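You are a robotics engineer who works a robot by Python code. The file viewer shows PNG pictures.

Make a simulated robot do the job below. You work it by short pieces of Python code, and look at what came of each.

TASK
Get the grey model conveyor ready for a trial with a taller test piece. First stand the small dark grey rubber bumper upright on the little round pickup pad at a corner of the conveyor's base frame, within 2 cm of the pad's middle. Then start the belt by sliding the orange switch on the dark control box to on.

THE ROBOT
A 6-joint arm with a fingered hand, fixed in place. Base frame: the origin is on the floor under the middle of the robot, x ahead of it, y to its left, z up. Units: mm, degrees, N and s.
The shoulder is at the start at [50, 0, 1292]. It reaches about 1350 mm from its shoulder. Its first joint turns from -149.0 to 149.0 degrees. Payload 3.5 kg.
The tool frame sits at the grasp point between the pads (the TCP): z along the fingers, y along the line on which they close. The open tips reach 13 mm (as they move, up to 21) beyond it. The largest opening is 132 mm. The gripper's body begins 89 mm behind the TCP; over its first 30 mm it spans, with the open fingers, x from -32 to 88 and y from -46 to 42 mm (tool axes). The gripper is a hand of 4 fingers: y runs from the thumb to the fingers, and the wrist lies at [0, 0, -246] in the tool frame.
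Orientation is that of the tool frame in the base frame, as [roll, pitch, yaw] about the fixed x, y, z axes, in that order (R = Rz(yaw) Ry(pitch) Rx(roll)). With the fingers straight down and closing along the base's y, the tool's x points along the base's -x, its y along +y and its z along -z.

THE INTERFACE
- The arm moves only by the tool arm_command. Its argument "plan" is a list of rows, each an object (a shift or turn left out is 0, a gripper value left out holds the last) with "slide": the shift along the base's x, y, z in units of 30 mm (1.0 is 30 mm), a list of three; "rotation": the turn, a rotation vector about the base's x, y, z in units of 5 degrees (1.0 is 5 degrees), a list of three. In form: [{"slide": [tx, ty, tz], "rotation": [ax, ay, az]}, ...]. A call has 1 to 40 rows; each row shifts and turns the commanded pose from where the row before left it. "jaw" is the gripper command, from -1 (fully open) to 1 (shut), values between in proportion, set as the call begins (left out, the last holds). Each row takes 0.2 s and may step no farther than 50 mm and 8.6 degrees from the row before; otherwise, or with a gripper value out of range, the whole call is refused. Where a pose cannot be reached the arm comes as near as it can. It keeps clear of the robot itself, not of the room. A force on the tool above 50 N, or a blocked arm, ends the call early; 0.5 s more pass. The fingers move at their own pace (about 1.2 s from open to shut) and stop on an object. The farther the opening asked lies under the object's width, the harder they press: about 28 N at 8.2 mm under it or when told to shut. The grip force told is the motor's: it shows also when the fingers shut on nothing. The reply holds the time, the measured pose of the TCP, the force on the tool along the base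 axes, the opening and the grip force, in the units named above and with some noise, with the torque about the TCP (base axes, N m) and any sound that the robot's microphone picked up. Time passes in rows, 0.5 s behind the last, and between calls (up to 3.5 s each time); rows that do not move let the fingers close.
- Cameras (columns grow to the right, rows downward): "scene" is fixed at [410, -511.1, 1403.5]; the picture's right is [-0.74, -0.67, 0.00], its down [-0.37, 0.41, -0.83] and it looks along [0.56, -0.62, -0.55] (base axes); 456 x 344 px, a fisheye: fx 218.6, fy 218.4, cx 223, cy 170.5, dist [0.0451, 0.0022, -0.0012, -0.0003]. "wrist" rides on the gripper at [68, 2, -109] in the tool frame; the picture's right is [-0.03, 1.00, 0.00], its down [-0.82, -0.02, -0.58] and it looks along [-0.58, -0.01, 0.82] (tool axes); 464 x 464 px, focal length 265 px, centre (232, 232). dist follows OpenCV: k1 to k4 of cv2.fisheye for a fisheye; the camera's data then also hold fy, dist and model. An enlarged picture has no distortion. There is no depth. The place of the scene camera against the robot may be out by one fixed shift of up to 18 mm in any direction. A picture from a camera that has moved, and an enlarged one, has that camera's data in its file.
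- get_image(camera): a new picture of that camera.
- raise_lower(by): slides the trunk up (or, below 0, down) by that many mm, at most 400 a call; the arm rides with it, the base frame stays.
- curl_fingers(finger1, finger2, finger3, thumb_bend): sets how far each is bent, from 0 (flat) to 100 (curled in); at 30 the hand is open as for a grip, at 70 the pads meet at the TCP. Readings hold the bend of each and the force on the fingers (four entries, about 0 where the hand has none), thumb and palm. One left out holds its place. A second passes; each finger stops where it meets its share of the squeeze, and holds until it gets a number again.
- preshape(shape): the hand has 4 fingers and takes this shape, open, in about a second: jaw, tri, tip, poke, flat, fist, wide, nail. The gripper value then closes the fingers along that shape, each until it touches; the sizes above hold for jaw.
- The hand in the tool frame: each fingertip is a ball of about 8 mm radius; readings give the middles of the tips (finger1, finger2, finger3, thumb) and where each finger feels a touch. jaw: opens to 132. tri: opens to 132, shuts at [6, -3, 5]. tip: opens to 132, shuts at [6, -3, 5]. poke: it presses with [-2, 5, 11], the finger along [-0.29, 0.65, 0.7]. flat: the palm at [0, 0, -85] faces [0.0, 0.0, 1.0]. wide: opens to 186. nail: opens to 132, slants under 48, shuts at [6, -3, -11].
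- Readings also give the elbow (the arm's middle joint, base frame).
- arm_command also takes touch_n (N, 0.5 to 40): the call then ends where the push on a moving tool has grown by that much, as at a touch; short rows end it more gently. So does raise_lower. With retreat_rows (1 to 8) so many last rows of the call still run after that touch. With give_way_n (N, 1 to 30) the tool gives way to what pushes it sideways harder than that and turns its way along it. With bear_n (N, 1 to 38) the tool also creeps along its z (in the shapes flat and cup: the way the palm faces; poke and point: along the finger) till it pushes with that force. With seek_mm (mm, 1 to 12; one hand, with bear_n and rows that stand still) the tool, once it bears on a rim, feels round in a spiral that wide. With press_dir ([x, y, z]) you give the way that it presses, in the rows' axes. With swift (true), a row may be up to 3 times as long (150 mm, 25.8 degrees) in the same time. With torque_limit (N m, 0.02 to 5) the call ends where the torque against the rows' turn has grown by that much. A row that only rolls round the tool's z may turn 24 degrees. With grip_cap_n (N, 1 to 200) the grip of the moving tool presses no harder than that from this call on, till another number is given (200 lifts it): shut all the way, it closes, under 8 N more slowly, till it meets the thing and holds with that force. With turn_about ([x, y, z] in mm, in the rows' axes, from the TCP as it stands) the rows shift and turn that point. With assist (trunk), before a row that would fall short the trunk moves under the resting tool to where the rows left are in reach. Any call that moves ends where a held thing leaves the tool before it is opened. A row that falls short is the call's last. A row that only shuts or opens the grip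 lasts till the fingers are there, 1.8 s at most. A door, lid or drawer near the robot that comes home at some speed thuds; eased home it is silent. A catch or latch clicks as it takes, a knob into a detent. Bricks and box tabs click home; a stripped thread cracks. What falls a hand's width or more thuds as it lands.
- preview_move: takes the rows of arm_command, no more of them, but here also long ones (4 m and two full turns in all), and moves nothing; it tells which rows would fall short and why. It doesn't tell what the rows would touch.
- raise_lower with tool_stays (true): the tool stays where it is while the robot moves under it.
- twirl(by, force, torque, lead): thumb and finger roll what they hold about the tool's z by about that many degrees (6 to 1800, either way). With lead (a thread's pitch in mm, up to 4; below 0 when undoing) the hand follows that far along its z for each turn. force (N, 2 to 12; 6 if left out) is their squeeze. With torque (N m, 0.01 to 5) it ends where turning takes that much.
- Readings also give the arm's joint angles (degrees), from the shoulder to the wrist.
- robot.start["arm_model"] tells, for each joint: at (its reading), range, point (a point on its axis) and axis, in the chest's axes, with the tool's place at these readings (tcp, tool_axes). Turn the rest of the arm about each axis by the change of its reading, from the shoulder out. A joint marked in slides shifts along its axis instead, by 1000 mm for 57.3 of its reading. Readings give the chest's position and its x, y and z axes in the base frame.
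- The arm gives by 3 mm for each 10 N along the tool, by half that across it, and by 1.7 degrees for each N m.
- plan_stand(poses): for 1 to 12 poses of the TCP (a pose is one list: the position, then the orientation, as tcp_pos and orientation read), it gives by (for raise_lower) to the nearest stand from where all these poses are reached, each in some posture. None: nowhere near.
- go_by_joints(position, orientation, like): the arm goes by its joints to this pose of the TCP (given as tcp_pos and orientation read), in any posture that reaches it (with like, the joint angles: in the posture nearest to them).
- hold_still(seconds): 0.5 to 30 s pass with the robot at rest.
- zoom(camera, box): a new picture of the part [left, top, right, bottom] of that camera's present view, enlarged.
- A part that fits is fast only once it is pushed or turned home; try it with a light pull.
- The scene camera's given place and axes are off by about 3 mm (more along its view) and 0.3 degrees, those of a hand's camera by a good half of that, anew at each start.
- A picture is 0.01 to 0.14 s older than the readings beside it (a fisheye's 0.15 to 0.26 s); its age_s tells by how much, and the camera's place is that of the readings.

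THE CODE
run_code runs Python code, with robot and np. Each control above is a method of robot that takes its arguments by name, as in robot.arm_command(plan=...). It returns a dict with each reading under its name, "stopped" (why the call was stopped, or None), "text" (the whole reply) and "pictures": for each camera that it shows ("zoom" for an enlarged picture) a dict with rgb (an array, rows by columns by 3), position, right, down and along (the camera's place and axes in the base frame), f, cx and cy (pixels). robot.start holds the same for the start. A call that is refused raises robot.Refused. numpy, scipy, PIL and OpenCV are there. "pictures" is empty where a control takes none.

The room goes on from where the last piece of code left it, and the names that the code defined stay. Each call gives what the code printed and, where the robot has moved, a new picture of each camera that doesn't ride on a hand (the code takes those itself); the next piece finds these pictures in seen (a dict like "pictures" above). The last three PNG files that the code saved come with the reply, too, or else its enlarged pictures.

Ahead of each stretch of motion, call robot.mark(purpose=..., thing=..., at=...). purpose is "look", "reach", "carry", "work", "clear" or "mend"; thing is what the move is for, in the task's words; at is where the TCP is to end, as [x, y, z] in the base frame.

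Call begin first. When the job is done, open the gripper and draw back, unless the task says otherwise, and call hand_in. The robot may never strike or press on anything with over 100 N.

Request:
begin()

```text
The code runs in /workdir/runs/start0.
time: 0.0
tcp_pos: [265.5, -753.9, 1044.8]
orientation: [179.9, 0.0, 180.0]
contact_force: [-0.3, -0.3, 0.5]
wrist_torque: [0.0, -0.01, 0.05]
finger_gap: 131.9
grip_force: 0.1
shape: jaw
bend: [30.0, 30.0, 30.0, 30.0]
finger forces: [0.1, 0.0, 0.0, 0.0, 0.0, 0.0]
fingertips: [[18.0, 73.3, 4.8], [-17.2, 73.6, 5.0], [-18.1, -73.3, 4.9], [17.7, -74.1, 5.5]]
joint angles: [74.0, 0.0, 8.7, 8.7, 0.0, -90.0, -164.0]
elbow: [240.3, -657.0, 1294.6]
trunk travel left (down, up): [-957.0, 13.0]
chest position: [0.6, 0.3, 1292.3]
chest axes: [[1.0, 0.0, 0.0], [0.0, 1.0, 0.0], [0.0, 0.0, 1.0]]
at 0 s; pictures: scene
```

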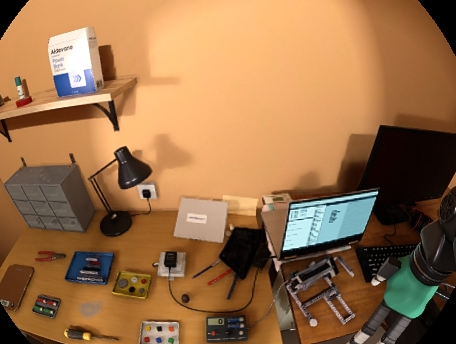

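```python
from PIL import Image
print(robot.start.keys())
print(robot.start['arm_model'])
for k,v in robot.start['pictures'].items():
    print(k,{a:b for a,b in v.items() if a!='rgb'})
def save(p,name,s=1):
    im=Image.fromarray(p['rgb'])
    if s!=1: im=im.resize((int(im.width*s),int(im.height*s)),Image.LANCZOS)
    im.save(name)
z1=robot.zoom(camera='scene',box=[270,240,380,344])['pictures']['zoom']
z2=robot.zoom(camera='scene',box=[160,250,270,344])['pictures']['zoom']
w0=robot.get_image(camera='wrist')['pictures']['wrist']
for z in (z1,z2,w0): print(z['rgb'].shape,{a:b for a,b in z.items() if a!='rgb'})
save(z1,'a.png');save(z2,'b.png');save(w0,'c.png',2)
```

```text
dict_keys(['stopped', 'text', 'time', 'tcp_pos', 'orientation', 'contact_force', 'wrist_torque', 'finger_gap', 'grip_force', 'shape', 'bend', 'finger forces', 'fingertips', 'joint angles', 'elbow', 'trunk travel left (down, up)', 'chest position', 'chest axes', 'pictures', 'arm_model'])
{'at': [73.97, 0.0, 8.71, 8.71, -0.01, -90.0, -163.96], 'range': [[-147.0, 147.0], [0.0, 0.0], [0.0, 18.0], [0.0, 18.0], [-164.0, 164.0], [-115.0, 115.0], [-172.0, 172.0]], 'point': [[50.0, 0.0, -110.0], [50.0, 0.0, 0.0], [191.4, -492.1, 0.0], [238.9, -657.3, 0.0], [238.9, -657.3, 0.0], [266.5, -753.4, 0.0], [266.5, -753.4, -65.0]], 'axis': [[0.0, 0.0, -1.0], [0.0, 0.0, 0.0], [0.2762, -0.9611, 0.0], [0.2762, -0.9611, 0.0], [0.2762, -0.9611, 0.0], [-0.9611, -0.2762, 0.0001], [-0.0001, 0.0, -1.0]], 'slides': [False, False, True, True, False, False, False], 'tcp': [266.5, -753.4, -246.4], 'tool_axes': [[-1.0, 0.0, 0.0001], [0.0, 1.0, 0.0], [-0.0001, 0.0, -1.0]]}
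scene {'position': array([ 410. , -511.1, 1403.5]), 'right': array([-0.742 , -0.6704,  0.    ]), 'down': array([-0.3704,  0.4099, -0.8335]), 'along': array([ 0.5588, -0.6185, -0.5525]), 'f': 218.6, 'cx': 223.0, 'cy': 170.5, 'fy': 218.4, 'dist': array([ 0.0451,  0.0022, -0.0012, -0.0003]), 'model': 'fisheye', 'age_s': 0.178}
wrist {'position': array([ 197.3, -750.9, 1155. ]), 'right': array([0.0259, 0.9997, 0.0014]), 'down': array([ 0.815 , -0.0218,  0.5791]), 'along': array([ 0.5789, -0.0138, -0.8153]), 'f': 265.3, 'cx': 232.0, 'cy': 232.0, 'age_s': 0.031}
(456, 456, 3) {'position': array([ 410. , -511.1, 1403.5]), 'right': array([-0.742 , -0.6704,  0.    ]), 'down': array([-0.3704,  0.4099, -0.8335]), 'along': array([ 0.5588, -0.6185, -0.5525]), 'f': 517.8, 'cx': -114.3, 'cy': -172.3, 'age_s': 0.178}
(456, 456, 3) {'position': array([ 410. , -511.1, 1403.5]), 'right': array([-0.742 , -0.6704,  0.    ]), 'down': array([-0.3704,  0.4099, -0.8335]), 'along': array([ 0.5588, -0.6185, -0.5525]), 'f': 719.7, 'cx': 262.5, 'cy': -270.7, 'age_s': 0.178}
(464, 464, 3) {'position': array([ 197.3, -750.9, 1155. ]), 'right': array([0.0259, 0.9997, 0.0014]), 'down': array([ 0.815 , -0.0218,  0.5791]), 'along': array([ 0.5789, -0.0138, -0.8153]), 'f': 265.3, 'cx': 232.0, 'cy': 232.0, 'age_s': 0.031}
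at 0 s; pictures: a.png, b.png, c.png
```

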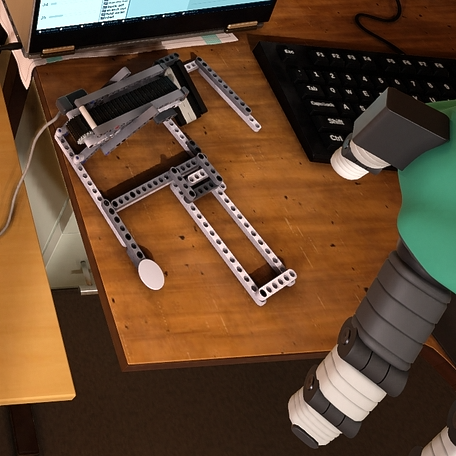

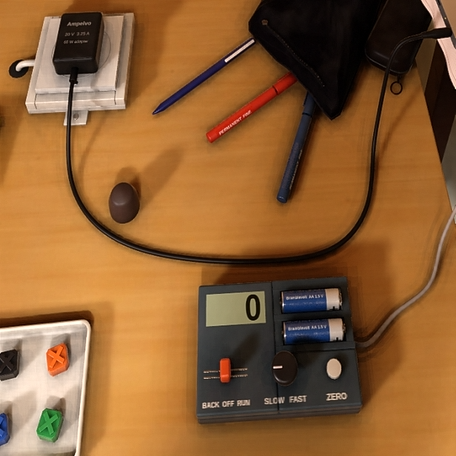

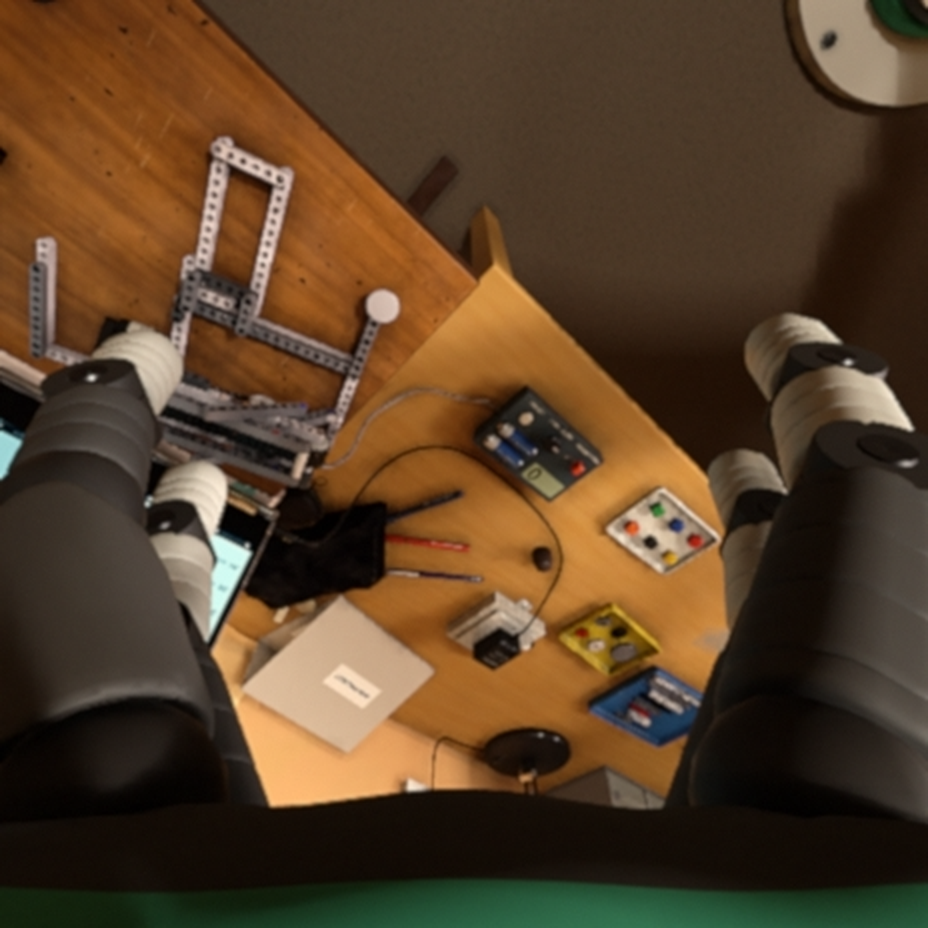

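```python
def zm(cam,box):
    return robot.zoom(camera=cam,box=box)['pictures']['zoom']
def pair(a,b,name,s=1):
    A=Image.fromarray(a['rgb']);B=Image.fromarray(b['rgb'])
    A=A.resize((int(A.width*s),int(A.height*s)),Image.LANCZOS);B=B.resize((int(B.width*s),int(B.height*s)),Image.LANCZOS)
    im=Image.new('RGB',(A.width+B.width,max(A.height,B.height)));im.paste(A,(0,0));im.paste(B,(A.width,0));im.save(name)
sb=zm('scene',[170,283,200,313]); wb=zm('wrist',[251,259,291,299])
sp=zm('scene',[294,303,334,343]); wp=zm('wrist',[165,130,215,180])
sc=zm('scene',[202,300,252,344]); wc=zm('wrist',[232,185,308,261])
for z in (sb,wb,sp,wp,sc,wc): print(z['rgb'].shape,z['f'],z['cx'],z['cy'],z['position'],z['along'])
pair(sb,wb,'a.png',1.5);pair(sp,wp,'b.png',1.5);pair(sc,wc,'c.png',1.5)
```

```text
(456, 456, 3) 1701.1 565.4 -895.2 [ 410.  -511.1 1403.5] [ 0.5588 -0.6185 -0.5525]
(464, 464, 3) 3077.6 -220.4 -313.2 [ 197.3 -750.9 1155. ] [ 0.5789 -0.0138 -0.8153]
(456, 456, 3) 1245.3 -435.6 -877.4 [ 410.  -511.1 1403.5] [ 0.5588 -0.6185 -0.5525]
(464, 464, 3) 2462.1 621.8 946.6 [ 197.3 -750.9 1155. ] [ 0.5789 -0.0138 -0.8153]
(456, 456, 3) 1417.6 195.5 -936.5 [ 410.  -511.1 1403.5] [ 0.5588 -0.6185 -0.5525]
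(464, 464, 3) 1619.8 0.0 286.9 [ 197.3 -750.9 1155. ] [ 0.5789 -0.0138 -0.8153]
at 0 s; pictures: a.png, b.png, c.png
```

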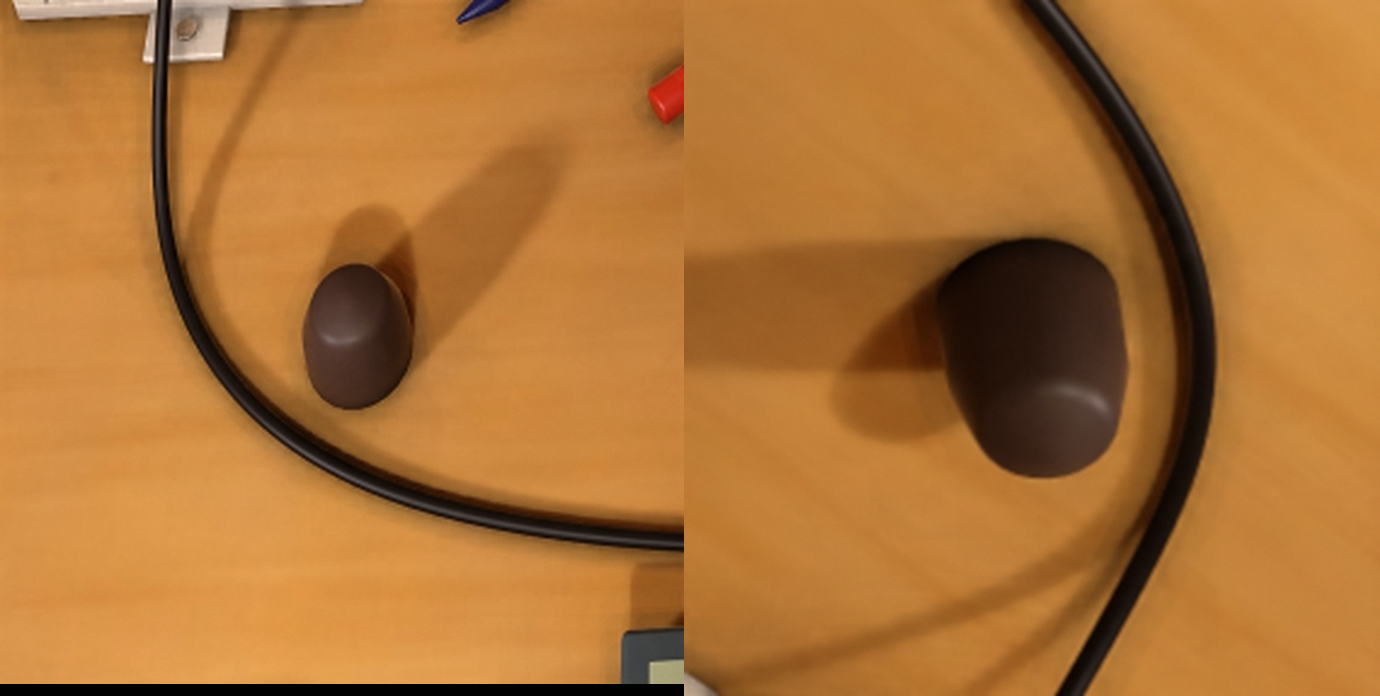

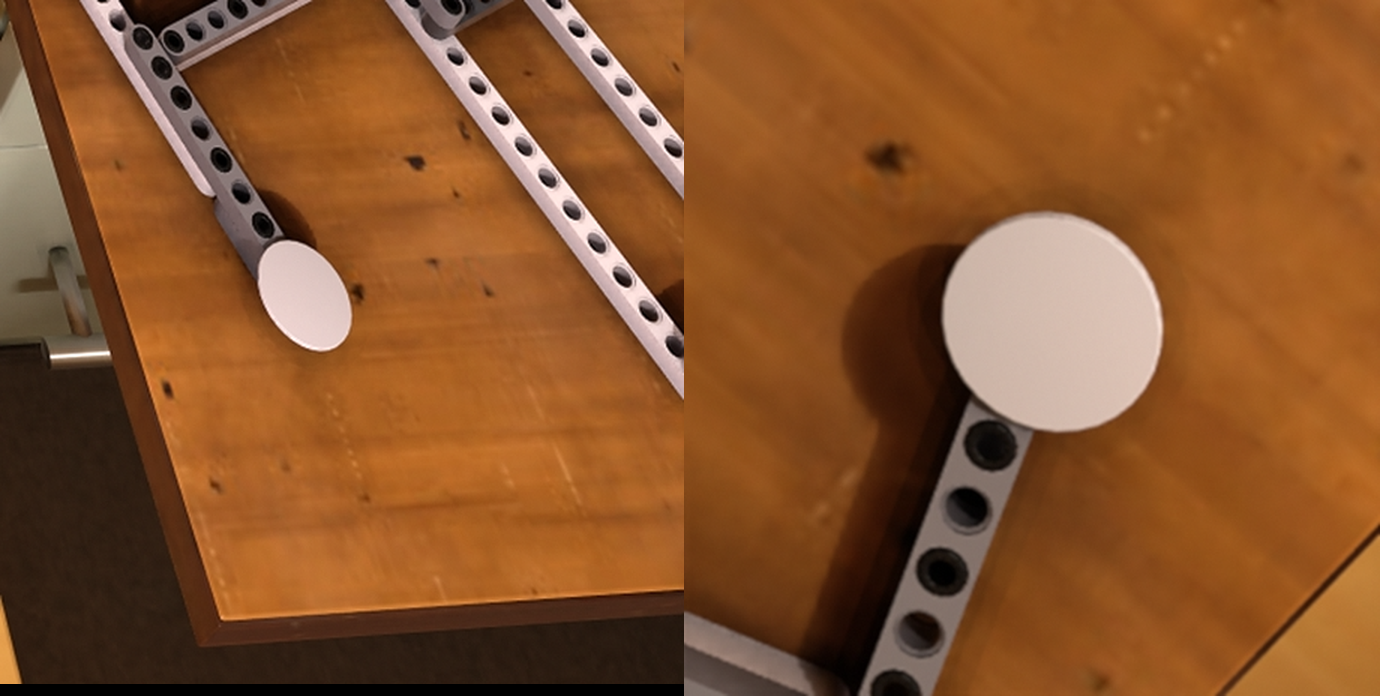

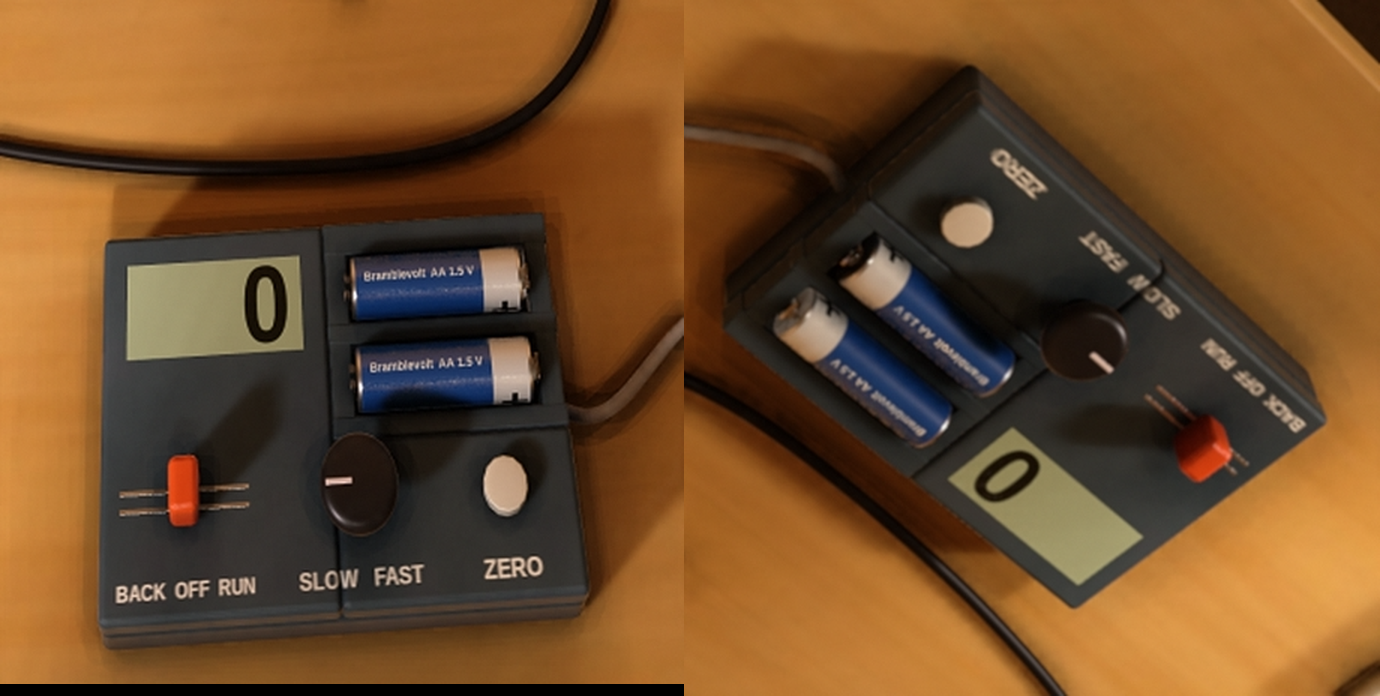

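```python
np.set_printoptions(precision=1,suppress=True)
def ray(p,u,v):
    d=np.array(p['along'])+np.array(p['right'])*(u-p['cx'])/p['f']+np.array(p['down'])*(v-p['cy'])/p['f']
    return np.array(p['position'],float),d/np.linalg.norm(d)
def tri(*rs):
    A=np.zeros((3,3));b=np.zeros(3)
    for o,d in rs:
        M=np.eye(3)-np.outer(d,d);A+=M;b+=M@o
    x=np.linalg.solve(A,b)
    res=[(np.eye(3)-np.outer(d,d))@(x-o) for o,d in rs]
    return x,res
def onz(r,z):
    o,d=r;return o+d*(z-o[2])/d[2]
def proj(p,X):
    d=np.array(X)-p['position'];z=d@p['along']
    return np.array([p['cx']+p['f']*(d@p['right'])/z,p['cy']+p['f']*(d@p['down'])/z])
def T(a,b,pa,pb,s=1.5):
    return tri(ray(a,pa[0]/s,pa[1]/s),ray(b,(pb[0]-456*s)/s,pb[1]/s))
for n,a,b,pa,pb in [('bump top',sb,wb,(352,303),(1047,430)),
 ('pad',sp,wp,(305,295),(1051,322)),
 ('knot',sp,wp,(416,162),(888,157)),
 ('hole',sp,wp,(262,224),(991,444)),
 ('switch',sc,wc,(183,488),(1200,455)),
 ('zero',sc,wc,(506,484),(967,223)),
 ('knob',sc,wc,(361,482),(1084,345)),
 ('lcd tl',sc,wc,(127,265),(1079,585)),
 ('lcd bl',sc,wc,(127,360),(1142,538)),
 ('lcd br',sc,wc,(303,349),(1013,428)),
 ('lcd tr',sc,wc,(300,256),(948,476)),
 ('box bl',sc,wc,(100,625),(1326,418)),
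 ('box br',sc,wc,(586,594),(968,92)),
 ('box tl',sc,wc,(106,241),(1075,608)),
 ]:
    x,res=T(a,b,pa,pb);print(n,x,res)
```

```text
bump top [ 724.3 -660.5  659.3] [array([-1.9,  3.1, -1.5]), array([ 1.9, -3.1,  1.5])]
pad [ 335.6 -819.6  752. ] [array([-2.1,  3. , -1.2]), array([ 2.1, -3. ,  1.2])]
knot [ 318.2 -839.9  785.4] [array([-11.5,  13.5,  -6.1]), array([ 11.5, -13.5,   6.1])]
hole [ 350.  -828.4  750.1] [array([-2.1,  3.1, -1.3]), array([ 2.1, -3.1,  1.3])]
switch [ 560.5 -633.1  663.4] [array([-2.3,  3. , -1. ]), array([ 2.3, -3. ,  1. ])]
zero [ 497.3 -693.7  654.4] [array([-2.7,  3.4, -1.2]), array([ 2.7, -3.4,  1.2])]
knob [ 525.1 -665.2  666. ] [array([-2.5,  3.2, -1.1]), array([ 2.5, -3.2,  1.1])]
lcd tl [ 609.7 -659.1  653.9] [array([-2.4,  3.4, -1.3]), array([ 2.4, -3.4,  1.3])]
lcd bl [ 593.6 -643.7  654.5] [array([-2.4,  3.2, -1.2]), array([ 2.4, -3.2,  1.2])]
lcd br [ 558.6 -679.2  652.9] [array([-2.4,  3.3, -1.2]), array([ 2.4, -3.3,  1.2])]
lcd tr [ 574.2 -695.1  651.9] [array([-2.4,  3.4, -1.4]), array([ 2.4, -3.4,  1.4])]
box bl [ 558.8 -600.1  652. ] [array([-3. ,  3.6, -1.1]), array([ 3. , -3.6,  1.1])]
box br [ 469.1 -693.2  641.4] [array([-2.7,  3.3, -1. ]), array([ 2.7, -3.3,  1. ])]
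box tl [ 618.9 -659.4  652.3] [array([-2.4,  3.4, -1.4]), array([ 2.4, -3.4,  1.4])]
at 0 s; pictures: none, as the robot has not moved
```

```python
from scipy.spatial.transform import Rotation as Rot
from PIL import ImageDraw
def Rof(o): return Rot.from_euler('xyz',o,degrees=True).as_matrix()
st=robot.start
R0=Rof(st['orientation']);tips=[np.array(st['tcp_pos'])+R0@np.array(t) for t in st['fingertips']]
print(tips)
za=zm('scene',[345,310,379,344]);zb=zm('scene',[360,262,394,296]);zc=zm('scene',[340,240,456,344])
def drawpts(p,pts,s=1.5,r=8):
    im=Image.fromarray(p['rgb']).resize((int(p['rgb'].shape[1]*s),int(p['rgb'].shape[0]*s)),Image.LANCZOS);d=ImageDraw.Draw(im)
    for X in pts:
        u,v=proj(p,X)*s
        rr=r*p['f']/((np.array(X)-p['position'])@p['along'])*s
        d.ellipse([u-rr,v-rr,u+rr,v+rr],outline=(0,255,255));d.ellipse([u-1,v-1,u+1,v+1],fill=(255,0,0))
    return im
drawpts(za,tips).save('a.png');drawpts(zb,tips).save('b.png');drawpts(zc,tips,2).save('c.png')
for z in (za,zb): print([proj(z,t)*1.5 for t in tips])
for yaw in (180,135,90,45,0,-45,-90,-135):
    print(yaw,robot.plan_stand(poses=[[724,-660,650,180,0,yaw],[724,-660,850,180,0,yaw],[335,-820,770,180,0,yaw]])['text'])
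```

```text
[array([ 247.5, -680.6, 1040.1]), array([ 282.7, -680.3, 1039.9]), array([ 283.6, -827.2, 1039.8]), array([ 247.8, -828. , 1039.2])]
[array([672.8, 954.8]), array([323.2, 665. ]), array([ 411.3, -231.4]), array([664. , -83.5])]
[array([ 689.2, 1801.5]), array([ 274.3, 1457.5]), array([378.9, 393.5]), array([678.8, 569.1])]
180 by: None
135 by: None
90 by: None
45 by: None
0 by: None
-45 by: None
-90 by: None
-135 by: None
at 0 s; pictures: scene, a.png, b.png, c.png
```

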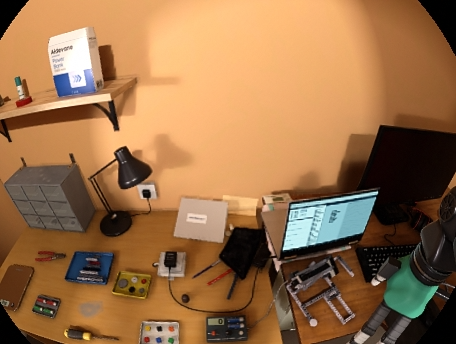

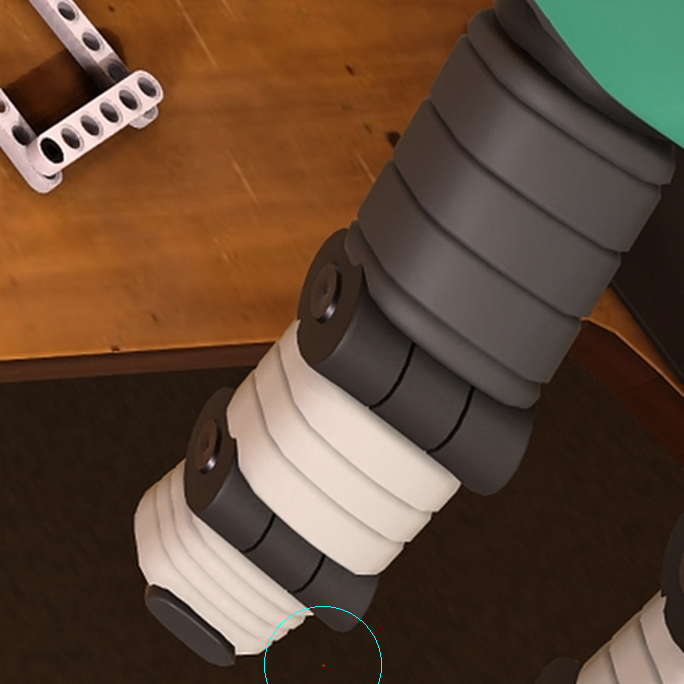

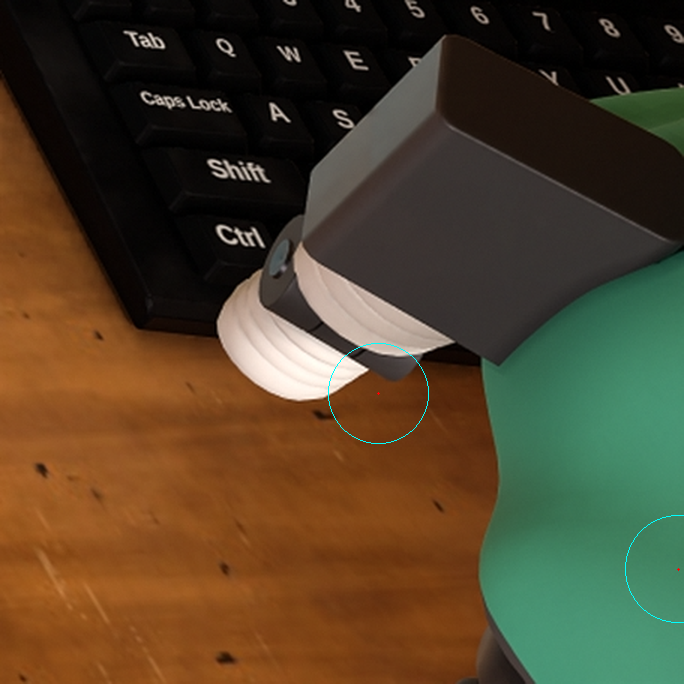

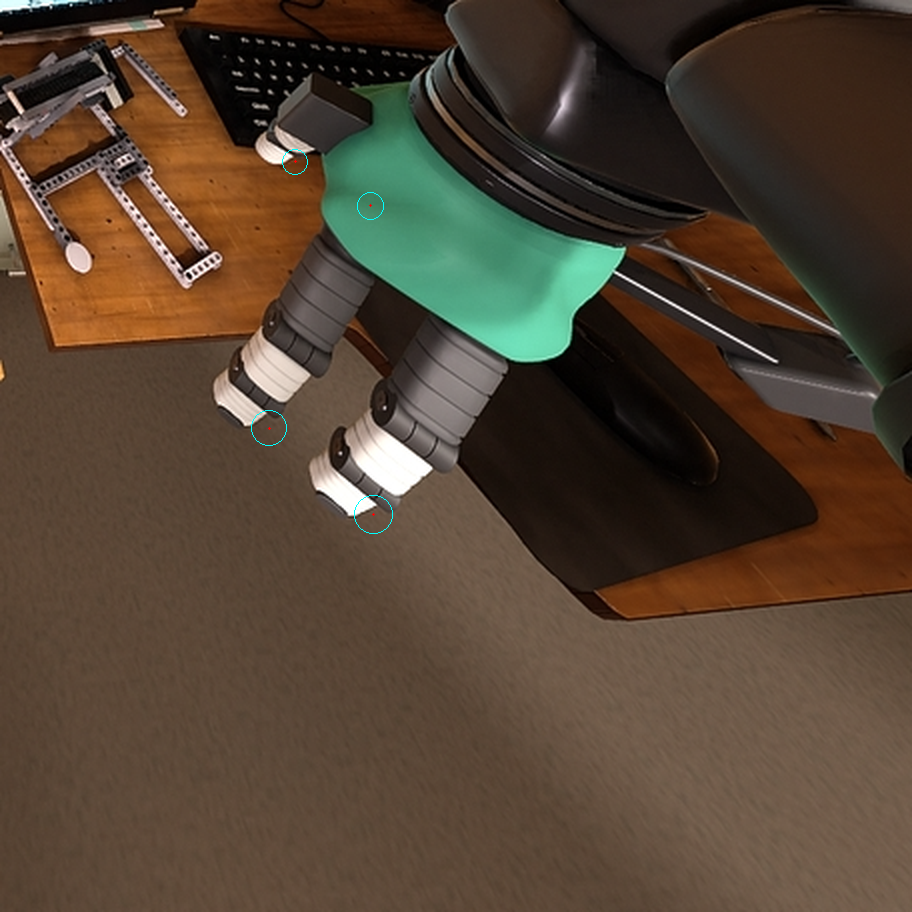

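```python
def rows(d,rv=(0,0,0),n=10):
    return [{'slide':list(np.array(d,float)/n/30),'rotation':list(np.array(rv,float)/n/5)} for _ in range(n)]
print(robot.preview_move(plan=rows([440,90,0],(0,0,0),12))['text'])
print(robot.preview_move(plan=rows([440,90,-240],(0,0,0),12))['text'])
print(robot.preview_move(plan=rows([0,0,-120],(0,0,0),12))['text'])
for P in ([724,-660,650,180,0,180],[724,-660,650,180,0,135],[335,-820,770,180,0,180],[560,-633,670,180,0,135]):
    print(P,robot.plan_stand(poses=[P])['text'])
f1=zm('wrist',[340,145,460,305]);f2=zm('wrist',[5,145,135,305])
pair(f2,f1,'a.png',1.5)
wz=zm('wrist',[200,210,330,340]);save(wz,'b.png',2)
sz=zm('scene',[150,235,260,344]);save(sz,'c.png',2)
```

```text
every row is in reach
fingertips at the last pose, as now bent (base frame): [[689.0, -589.0, 1041.0], [725.0, -589.0, 1041.0], [725.0, -737.0, 1041.0], [689.0, -737.0, 1041.0]]
would fall short: row 1, 2, 3, 4, 5, 6, 7, 8, 9, 10, 11, 12 (row 1: the arm can't take that pose from this posture; short by 40.0 mm and 0.0 degrees; no clear posture reaches the last pose from here; with assist the robot looks for a place from which the rows are in reach)
fingertips at the last pose, as now bent (base frame): [[689.0, -589.0, 801.0], [725.0, -589.0, 801.0], [725.0, -737.0, 801.0], [689.0, -737.0, 801.0]]
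would fall short: row 1, 2, 3, 4, 5, 6, 7, 8, 9, 10, 11, 12 (row 1: the arm can't take that pose from this posture; short by 10.0 mm and 0.0 degrees; no clear posture reaches the last pose from here; with assist the robot looks for a place from which the rows are in reach)
fingertips at the last pose, as now bent (base frame): [[249.0, -679.0, 921.0], [285.0, -679.0, 921.0], [284.0, -827.0, 921.0], [248.0, -827.0, 921.0]]
[724, -660, 650, 180, 0, 180] by: None
[724, -660, 650, 180, 0, 135] by: None
[335, -820, 770, 180, 0, 180] by: None
[560, -633, 670, 180, 0, 135] by: None
at 0 s; pictures: scene, a.png, b.png, c.png
```

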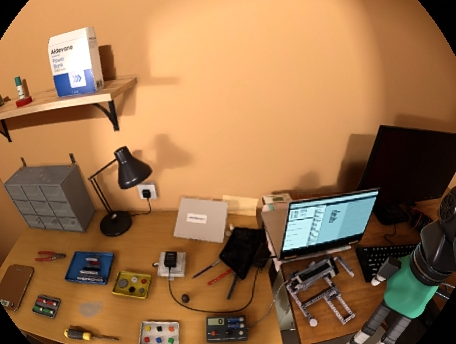

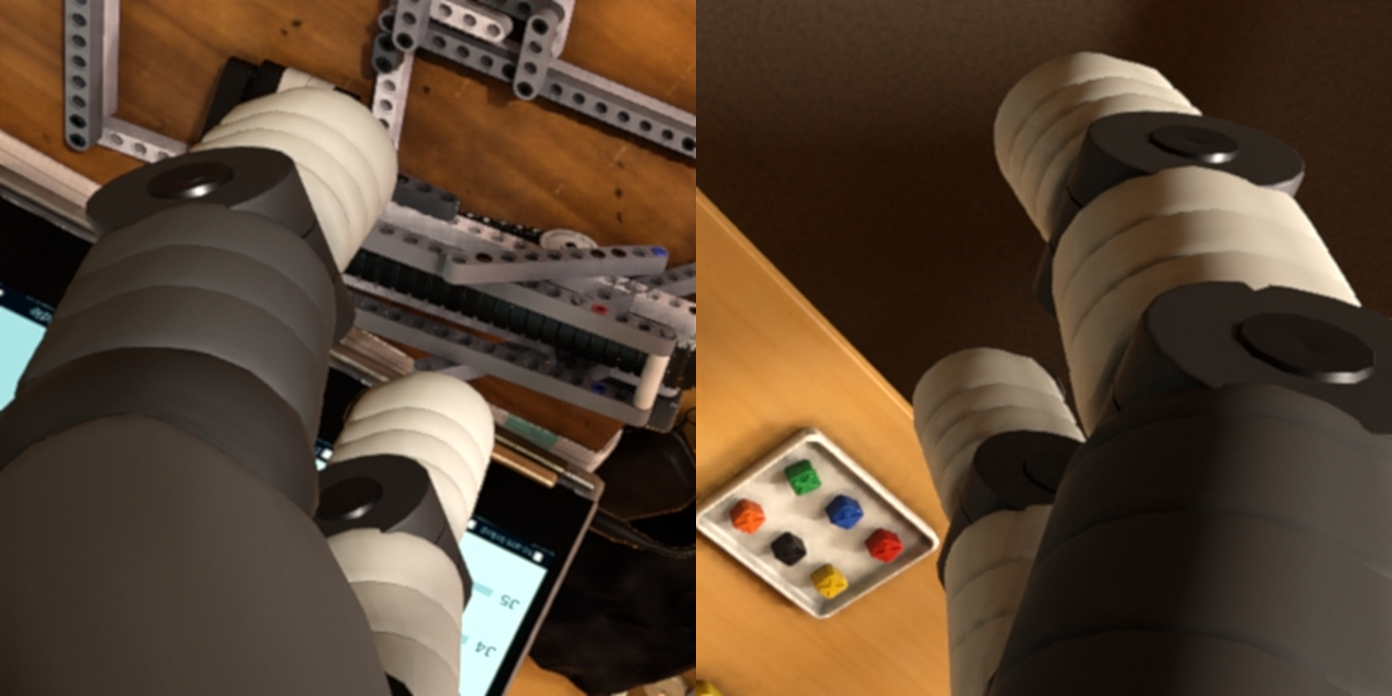

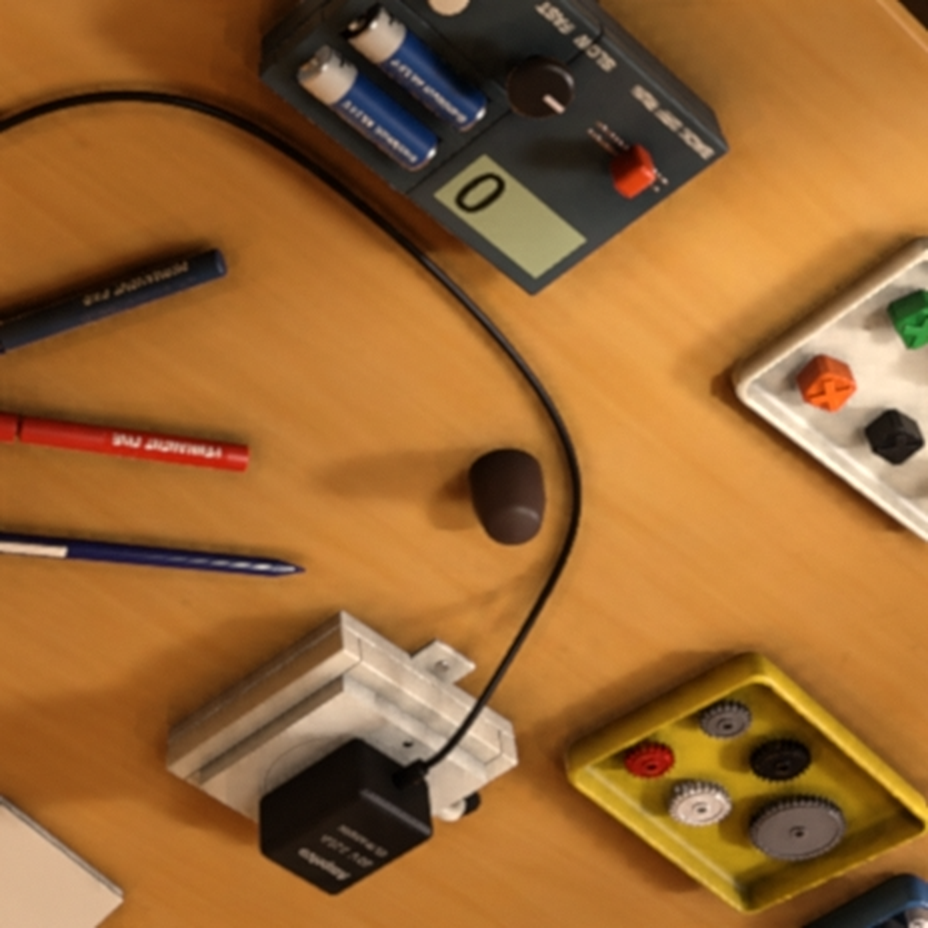

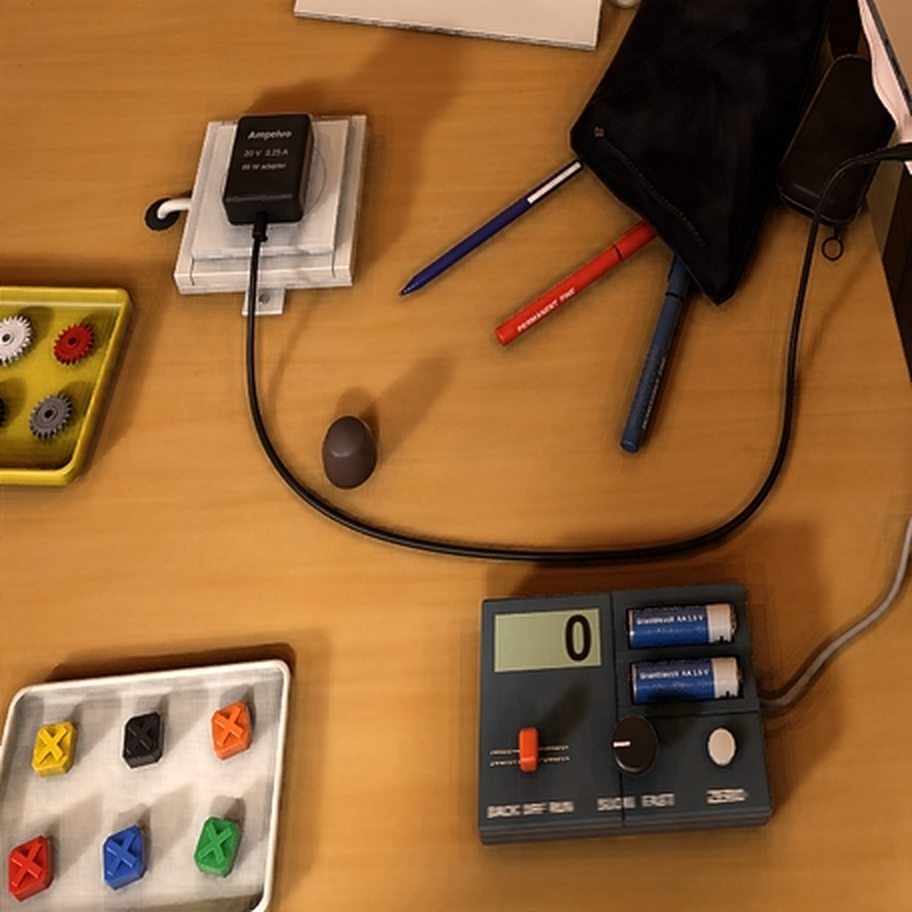

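```python
from scipy.optimize import least_squares
corr=[('bump top',sb,wb,(352,303),(1047,430)),
 ('pad',sp,wp,(305,295),(1051,322)),
 ('hole',sp,wp,(262,224),(991,444)),
 ('switch',sc,wc,(183,488),(1200,455)),
 ('zero',sc,wc,(506,484),(967,223)),
 ('knob',sc,wc,(361,482),(1084,345)),
 ('lcd tl',sc,wc,(127,265),(1079,585)),
 ('lcd bl',sc,wc,(127,360),(1142,538)),
 ('lcd br',sc,wc,(303,349),(1013,428)),
 ('lcd tr',sc,wc,(300,256),(948,476)),
 ('box tl',sc,wc,(106,241),(1075,608))]
RS={n:(ray(a,pa[0]/1.5,pa[1]/1.5),ray(b,(pb[0]-684)/1.5,pb[1]/1.5)) for n,a,b,pa,pb in corr}
RS['pen']=(ray(sz,402/2,294/2),ray(wz,304/2,570/2))
RS['screw']=(ray(sz,263/2,298/2),ray(wz,443/2,665/2))
RS['sock']=(ray(sz,177/2,277/2),ray(wz,516/2,742/2))
RS['adapter']=(ray(sz,262/2,216/2),ray(wz,410/2,775/2))
tr=[(tips[1],ray(za,208/1.5,572/1.5)),(tips[2],ray(zb,287/1.5,335/1.5)),(tips[0],ray(zc,343/2,484/2))]
def res(s):
    r=[]
    for n,(a,b) in RS.items():
        nn=np.cross(a[1],b[1]);nn/=np.linalg.norm(nn);r.append((a[0]+s-b[0])@nn*0.4)
    for X,(o,d) in tr: r+=list((np.eye(3)-np.outer(d,d))@(X-o-s))
    r+=list(s*0.1)
    return np.array(r)
f=least_squares(res,np.zeros(3));S=f.x;print(S,f.fun)
P={}
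for n,(a,b) in RS.items():
    x,r=tri((a[0]+S,a[1]),b);P[n]=x;print(n,x,r[0])
# cable
cw=[(420,258),(480,315),(530,375),(562,430),(576,490),(568,540),(545,595),(515,650),(480,705),(450,748)]
cs=np.array([(259,240),(253,290),(251,340),(253,390),(262,432),(280,470),(305,496),(340,518),(390,537),(450,549),(520,555),(600,555)],float)
from scipy.interpolate import splprep,splev
tck,_=splprep(cs.T,s=0);C=np.array(splev(np.linspace(0,1,400),tck)).T
for u,v in cw:
    b=ray(wz,u/2,v/2);best=min(((np.linalg.norm(t[1][0]),tuple(t[0])) for t in (tri((ray(sz,*(c/2))[0]+S,ray(sz,*(c/2))[1]),b) for c in C)))
    print(np.array(best[1]),round(best[0],2))
```

```text
[-13.4  -1.1  -4.5] [ 0.2 -0.   0.1 -0.2  0.3  0.1  0.3  0.1  0.2  0.3  0.3  0.2  0.3  1.9
  1.7 -0.9 -1.   0.7  0.3 -1.2  0.9  1.5  0.4 -0.8 -1.3 -0.1 -0.5]
bump top [ 704.9 -660.7  674.6] [-0.1  0.2 -0.1]
pad [ 326.8 -813.3  770.5] [ 0. -0.  0.]
hole [ 340.6 -821.7  768.9] [-0.1  0.1 -0. ]
switch [ 545.6 -634.1  679.3] [ 0.1 -0.2  0.1]
zero [ 483.9 -692.8  671.8] [-0.2  0.3 -0.1]
knob [ 511.1 -665.3  682.5] [-0.1  0.1 -0. ]
lcd tl [ 593.2 -659.4  670.2] [-0.2  0.3 -0.1]
lcd bl [ 577.7 -644.4  670.7] [-0.   0.1 -0. ]
lcd br [ 543.4 -678.8  669.8] [-0.1  0.2 -0.1]
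lcd tr [ 558.4 -694.2  669. ] [-0.2  0.3 -0.1]
box tl [ 602.2 -659.6  668.6] [-0.2  0.3 -0.1]
pen [ 750.6 -735.5  652. ] [-0.1  0.2 -0.1]
screw [ 810.  -679.6  650.3] [-0.2  0.3 -0.2]
sock [ 852.7 -649.8  657.2] [-1.   1.8 -1. ]
adapter [ 826.2 -697.   691.8] [-0.9  1.7 -1. ]
[ 605.2 -694.7  643.1] 0.01
[ 651.2 -669.3  620. ] 0.21
[ 634.2 -658.8  672. ] 0.18
[ 568.5 -666.6  767.5] 0.01
[ 713.9 -633.   648.1] 0.07
[ 740.7 -633.9  648.2] 0.1
[ 764.1 -642.1  654.8] 0.09
[ 781.5 -654.1  666.8] 0.11
[ 796.9 -668.3  680.5] 0.04
[ 807.6 -680.4  691.8] 0.16
at 0 s; pictures: none, as the robot has not moved
```

```python
def show(r):
    for k in ('time','stopped','tcp_pos','orientation','contact_force','wrist_torque','finger_gap','grip_force','bend','finger forces','fingertips','joint angles'):
        print(k,r.get(k))
robot.mark(purpose='reach',thing='small dark grey rubber bumper',at=[705,-661,670])
r=robot.raise_lower(by=-200);print(r['text'])
w1=robot.get_image(camera='wrist')['pictures']['wrist']
def zat(X,half,cam='wrist',p=None):
    p=p or robot.get_image(camera=cam)['pictures'][cam]
    u,v=proj(p,X);return zm(cam,[int(u-half),int(v-half),int(u+half),int(v+half)])
wp1=zat(P['pad'],38,p=w1);wb1=zat(P['bump top']-[0,0,12],25,p=w1);wc1=zat(P['switch'],38,p=w1)
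save(w1,'a.png',2);pair(wp1,wb1,'b.png',1.5);save(wc1,'c.png',1.5)
```

```text
time: 2.6
tcp_pos: [266.1, -752.7, 845.2]
orientation: [179.9, 0.0, 180.0]
contact_force: [-0.2, 0.3, -0.9]
wrist_torque: [0.0, 0.01, -0.02]
finger_gap: 131.9
grip_force: 0.1
shape: jaw
bend: [30.0, 30.0, 30.0, 30.0]
finger forces: [0.0, 0.0, 0.0, 0.0, 0.0, 0.0]
fingertips: [[18.0, 73.3, 4.8], [-17.2, 73.6, 5.0], [-18.1, -73.3, 4.9], [17.7, -74.1, 5.5]]
joint angles: [74.0, 0.0, 8.7, 8.7, 0.0, -90.0, -164.0]
elbow: [236.9, -656.4, 1090.8]
trunk travel left (down, up): [-757.0, 213.0]
chest position: [0.5, 0.5, 1091.2]
chest axes: [[1.0, 0.0, 0.0], [0.0, 1.0, 0.0], [0.0, 0.0, 1.0]]
at 3 s; pictures: scene, a.png, b.png, c.png
```

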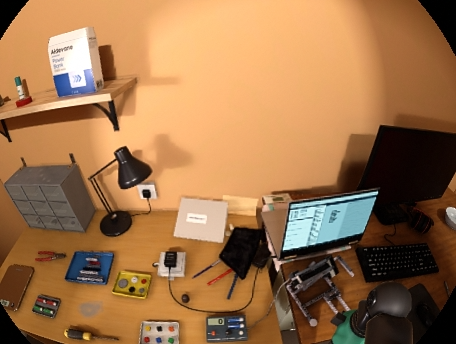

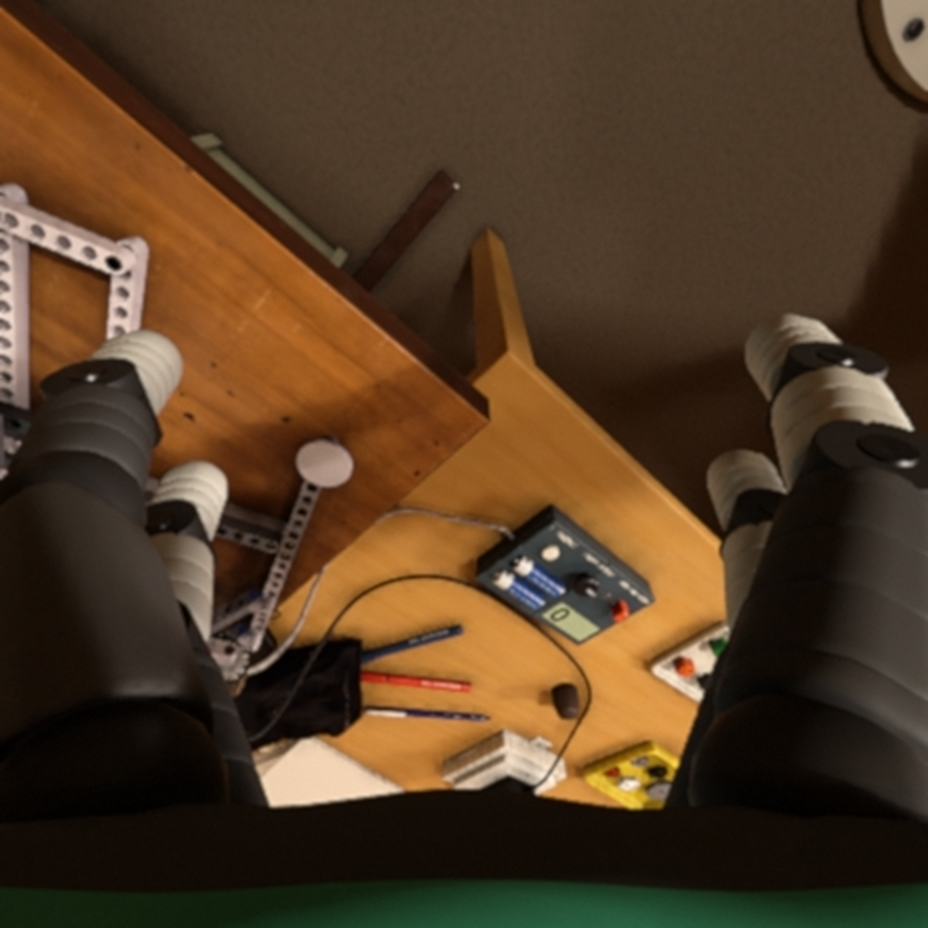

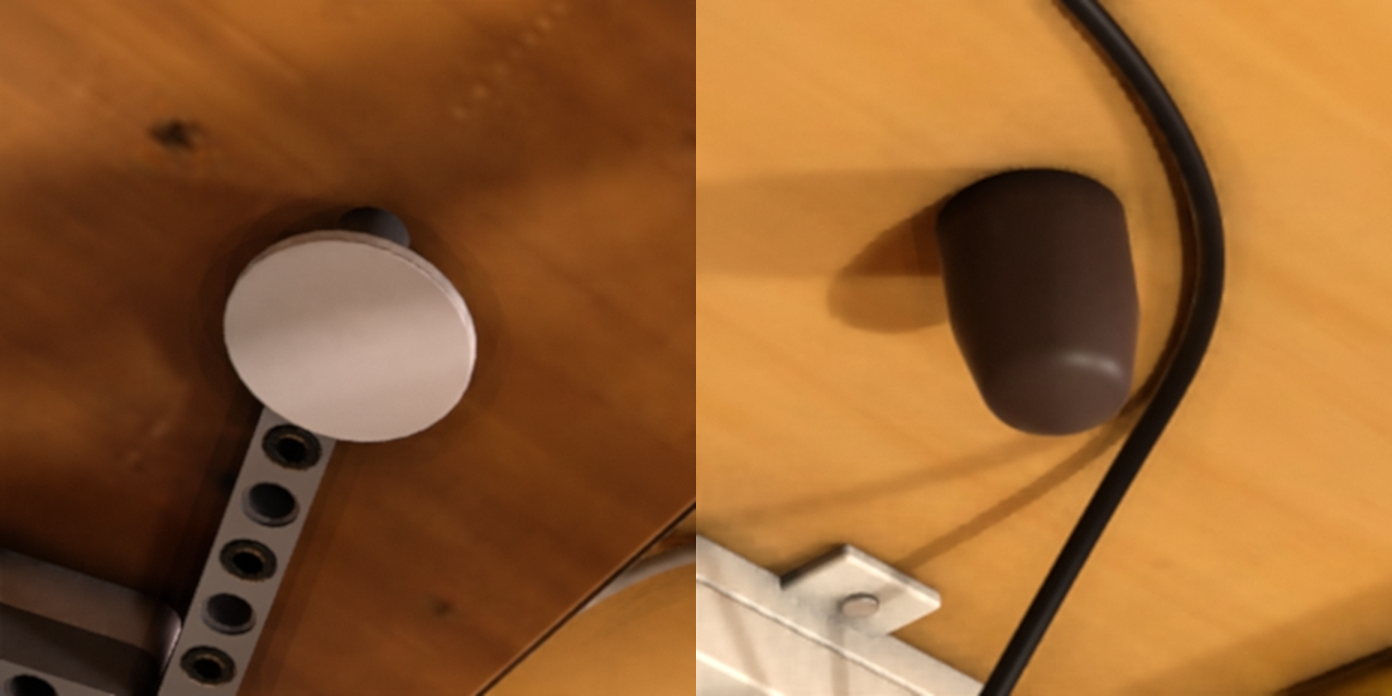

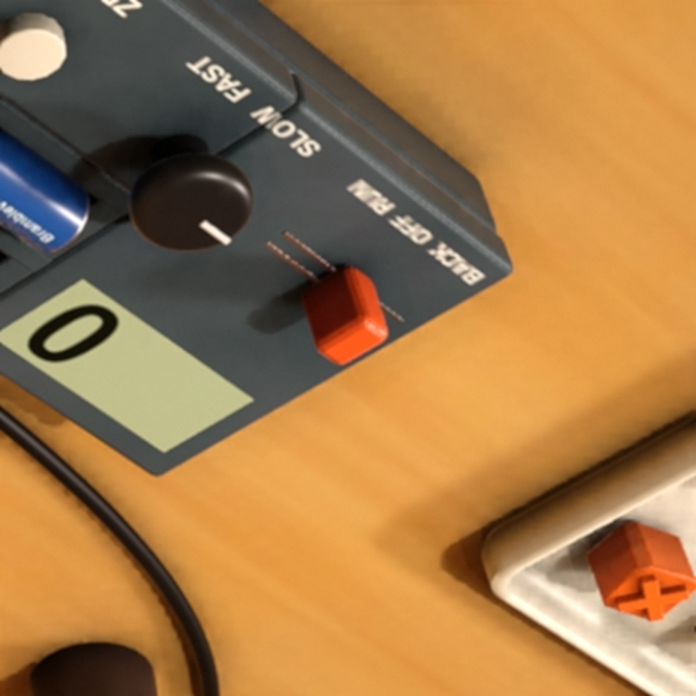

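```python
def rp(p,u,v,off=0,s=1.5): return ray(p,(u-off)/s,v/s)
R1={'pad':rp(wp1,347,340),'hole':rp(wp1,292,447),'bump top':rp(wb1,1058,395,696),'screw':rp(wb1,861,605,696),
 'switch':rp(wc1,356,341),'knob':rp(wc1,192,207),'zero':rp(wc1,31,50),'lcd tl':rp(wc1,165,452),'lcd bl':rp(wc1,254,400),'lcd br':rp(wc1,82,279),'box tl':rp(wc1,158,475)}
for n in R1:
    x,rr=tri(RS[n][1],R1[n]);print(n,x,rr[0],P[n])
print('knot',tri(rp(wp,888,157,684),rp(wp1,175,134)))
def res2(s):
    r=[]
    for n in R1:
        a,b=RS[n];x,rr=tri((a[0]+s,a[1]),b,R1[n]);r+=list(np.ravel(rr))
    r+=list((s-S)*0.1)
    return r
f=least_squares(res2,S);S2=f.x;print(S2,np.abs(f.fun).max())
for n in R1:
    a,b=RS[n];print(n,tri((a[0]+S2,a[1]),b,R1[n])[0])
```

```text
pad [ 327.9 -814.2  766.9] [-0.1 -0.3 -0. ] [ 326.8 -813.3  770.5]
hole [ 341.7 -822.5  765.3] [-0.1 -0.3 -0. ] [ 340.6 -821.7  768.9]
bump top [ 718.1 -658.4  662. ] [ 0.  -0.3 -0. ] [ 704.9 -660.7  674.6]
screw [ 823.6 -678.2  638.8] [ 0.1 -0.5 -0. ] [ 810.  -679.6  650.3]
switch [ 548.1 -632.9  675.8] [-0.2  0.6 -0. ] [ 545.6 -634.1  679.3]
knob [ 519.7 -662.9  669.4] [ 0.  -0.1 -0. ] [ 511.1 -665.3  682.5]
zero [ 490.7 -691.2  660. ] [ 0.  -0.1 -0. ] [ 483.9 -692.8  671.8]
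lcd tl [ 602.8 -657.   658. ] [ 0.1 -0.2 -0. ] [ 593.2 -659.4  670.2]
lcd bl [ 588.  -641.5  657.5] [ 0.  -0.1 -0. ] [ 577.7 -644.4  670.7]
lcd br [ 552.2 -677.1  657.3] [ 0.1 -0.3 -0. ] [ 543.4 -678.8  669.8]
box tl [ 611.5 -657.4  657.1] [ 0.1 -0.2 -0. ] [ 602.2 -659.6  668.6]
knot (array([ 315.2, -832.6,  749.5]), [array([-0.2, -0.2, -0. ]), array([0.2, 0.2, 0. ])])
[-10.2   4.9   4. ] 1.0505929062078756
pad [ 328.5 -814.3  765.5]
hole [ 342.5 -822.8  763.8]
bump top [ 716.8 -658.8  663. ]
screw [ 824.5 -678.2  638.3]
switch [ 552.  -631.3  671.7]
knob [ 517.6 -663.5  671.6]
zero [ 489.6 -691.5  661.5]
lcd tl [ 601.9 -657.4  659. ]
lcd bl [ 586.1 -642.1  659.3]
lcd br [ 550.8 -677.4  658.8]
box tl [ 611.  -657.6  657.6]
at 3 s; pictures: none, as the robot has not moved
```

```python
def smooth(d,rv=(0,0,0),n=10):
    t=np.linspace(0,1,n+1);s=0.5-0.5*np.cos(np.pi*t);w=np.diff(s)
    return [{'slide':[float(a) for a in np.array(d,float)*k/30],'rotation':[float(a) for a in np.array(rv,float)*k/5]} for k in w]
cur=np.array(r['tcp_pos'])
d=np.array([714,-659,cur[2]])-cur
plan=smooth(d,(0,0,-82),16)
pv=robot.preview_move(plan=plan)['text'];print(pv)
if pv.startswith('every'):
    robot.mark(purpose='reach',thing='small dark grey rubber bumper',at=[714,-659,668])
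    r=robot.arm_command(plan=plan,jaw=0.03);show(r)
    w2=robot.get_image(camera='wrist')['pictures']['wrist']
    wb2=zat([714,-659,650],38,p=w2)
    save(w2,'a.png',2);save(wb2,'b.png',1.5)
```

```text
every row is in reach
fingertips at the last pose, as now bent (base frame): [[785.0, -632.0, 841.0], [790.0, -667.0, 841.0], [644.0, -688.0, 841.0], [639.0, -652.0, 841.0]]
time 6.1
stopped None
tcp_pos [714.6, -659.5, 845.6]
orientation [-179.8, -0.2, 98.3]
contact_force [0.3, -0.6, -0.4]
wrist_torque [0.01, 0.03, 0.02]
finger_gap 63.0
grip_force 0.1
bend [51.0, 51.0, 51.0, 51.0]
finger forces [0.0, 0.1, 0.0, 0.1, 0.0, 0.0]
fingertips [[18.1, 39.9, 5.9], [-17.6, 39.7, 6.1], [-18.4, -39.9, 5.3], [18.1, -39.4, 4.9]]
joint angles [44.8, 0.0, 13.1, 13.1, 0.0, -90.2, -53.0]
at 6 s; pictures: scene, a.png, b.png
```

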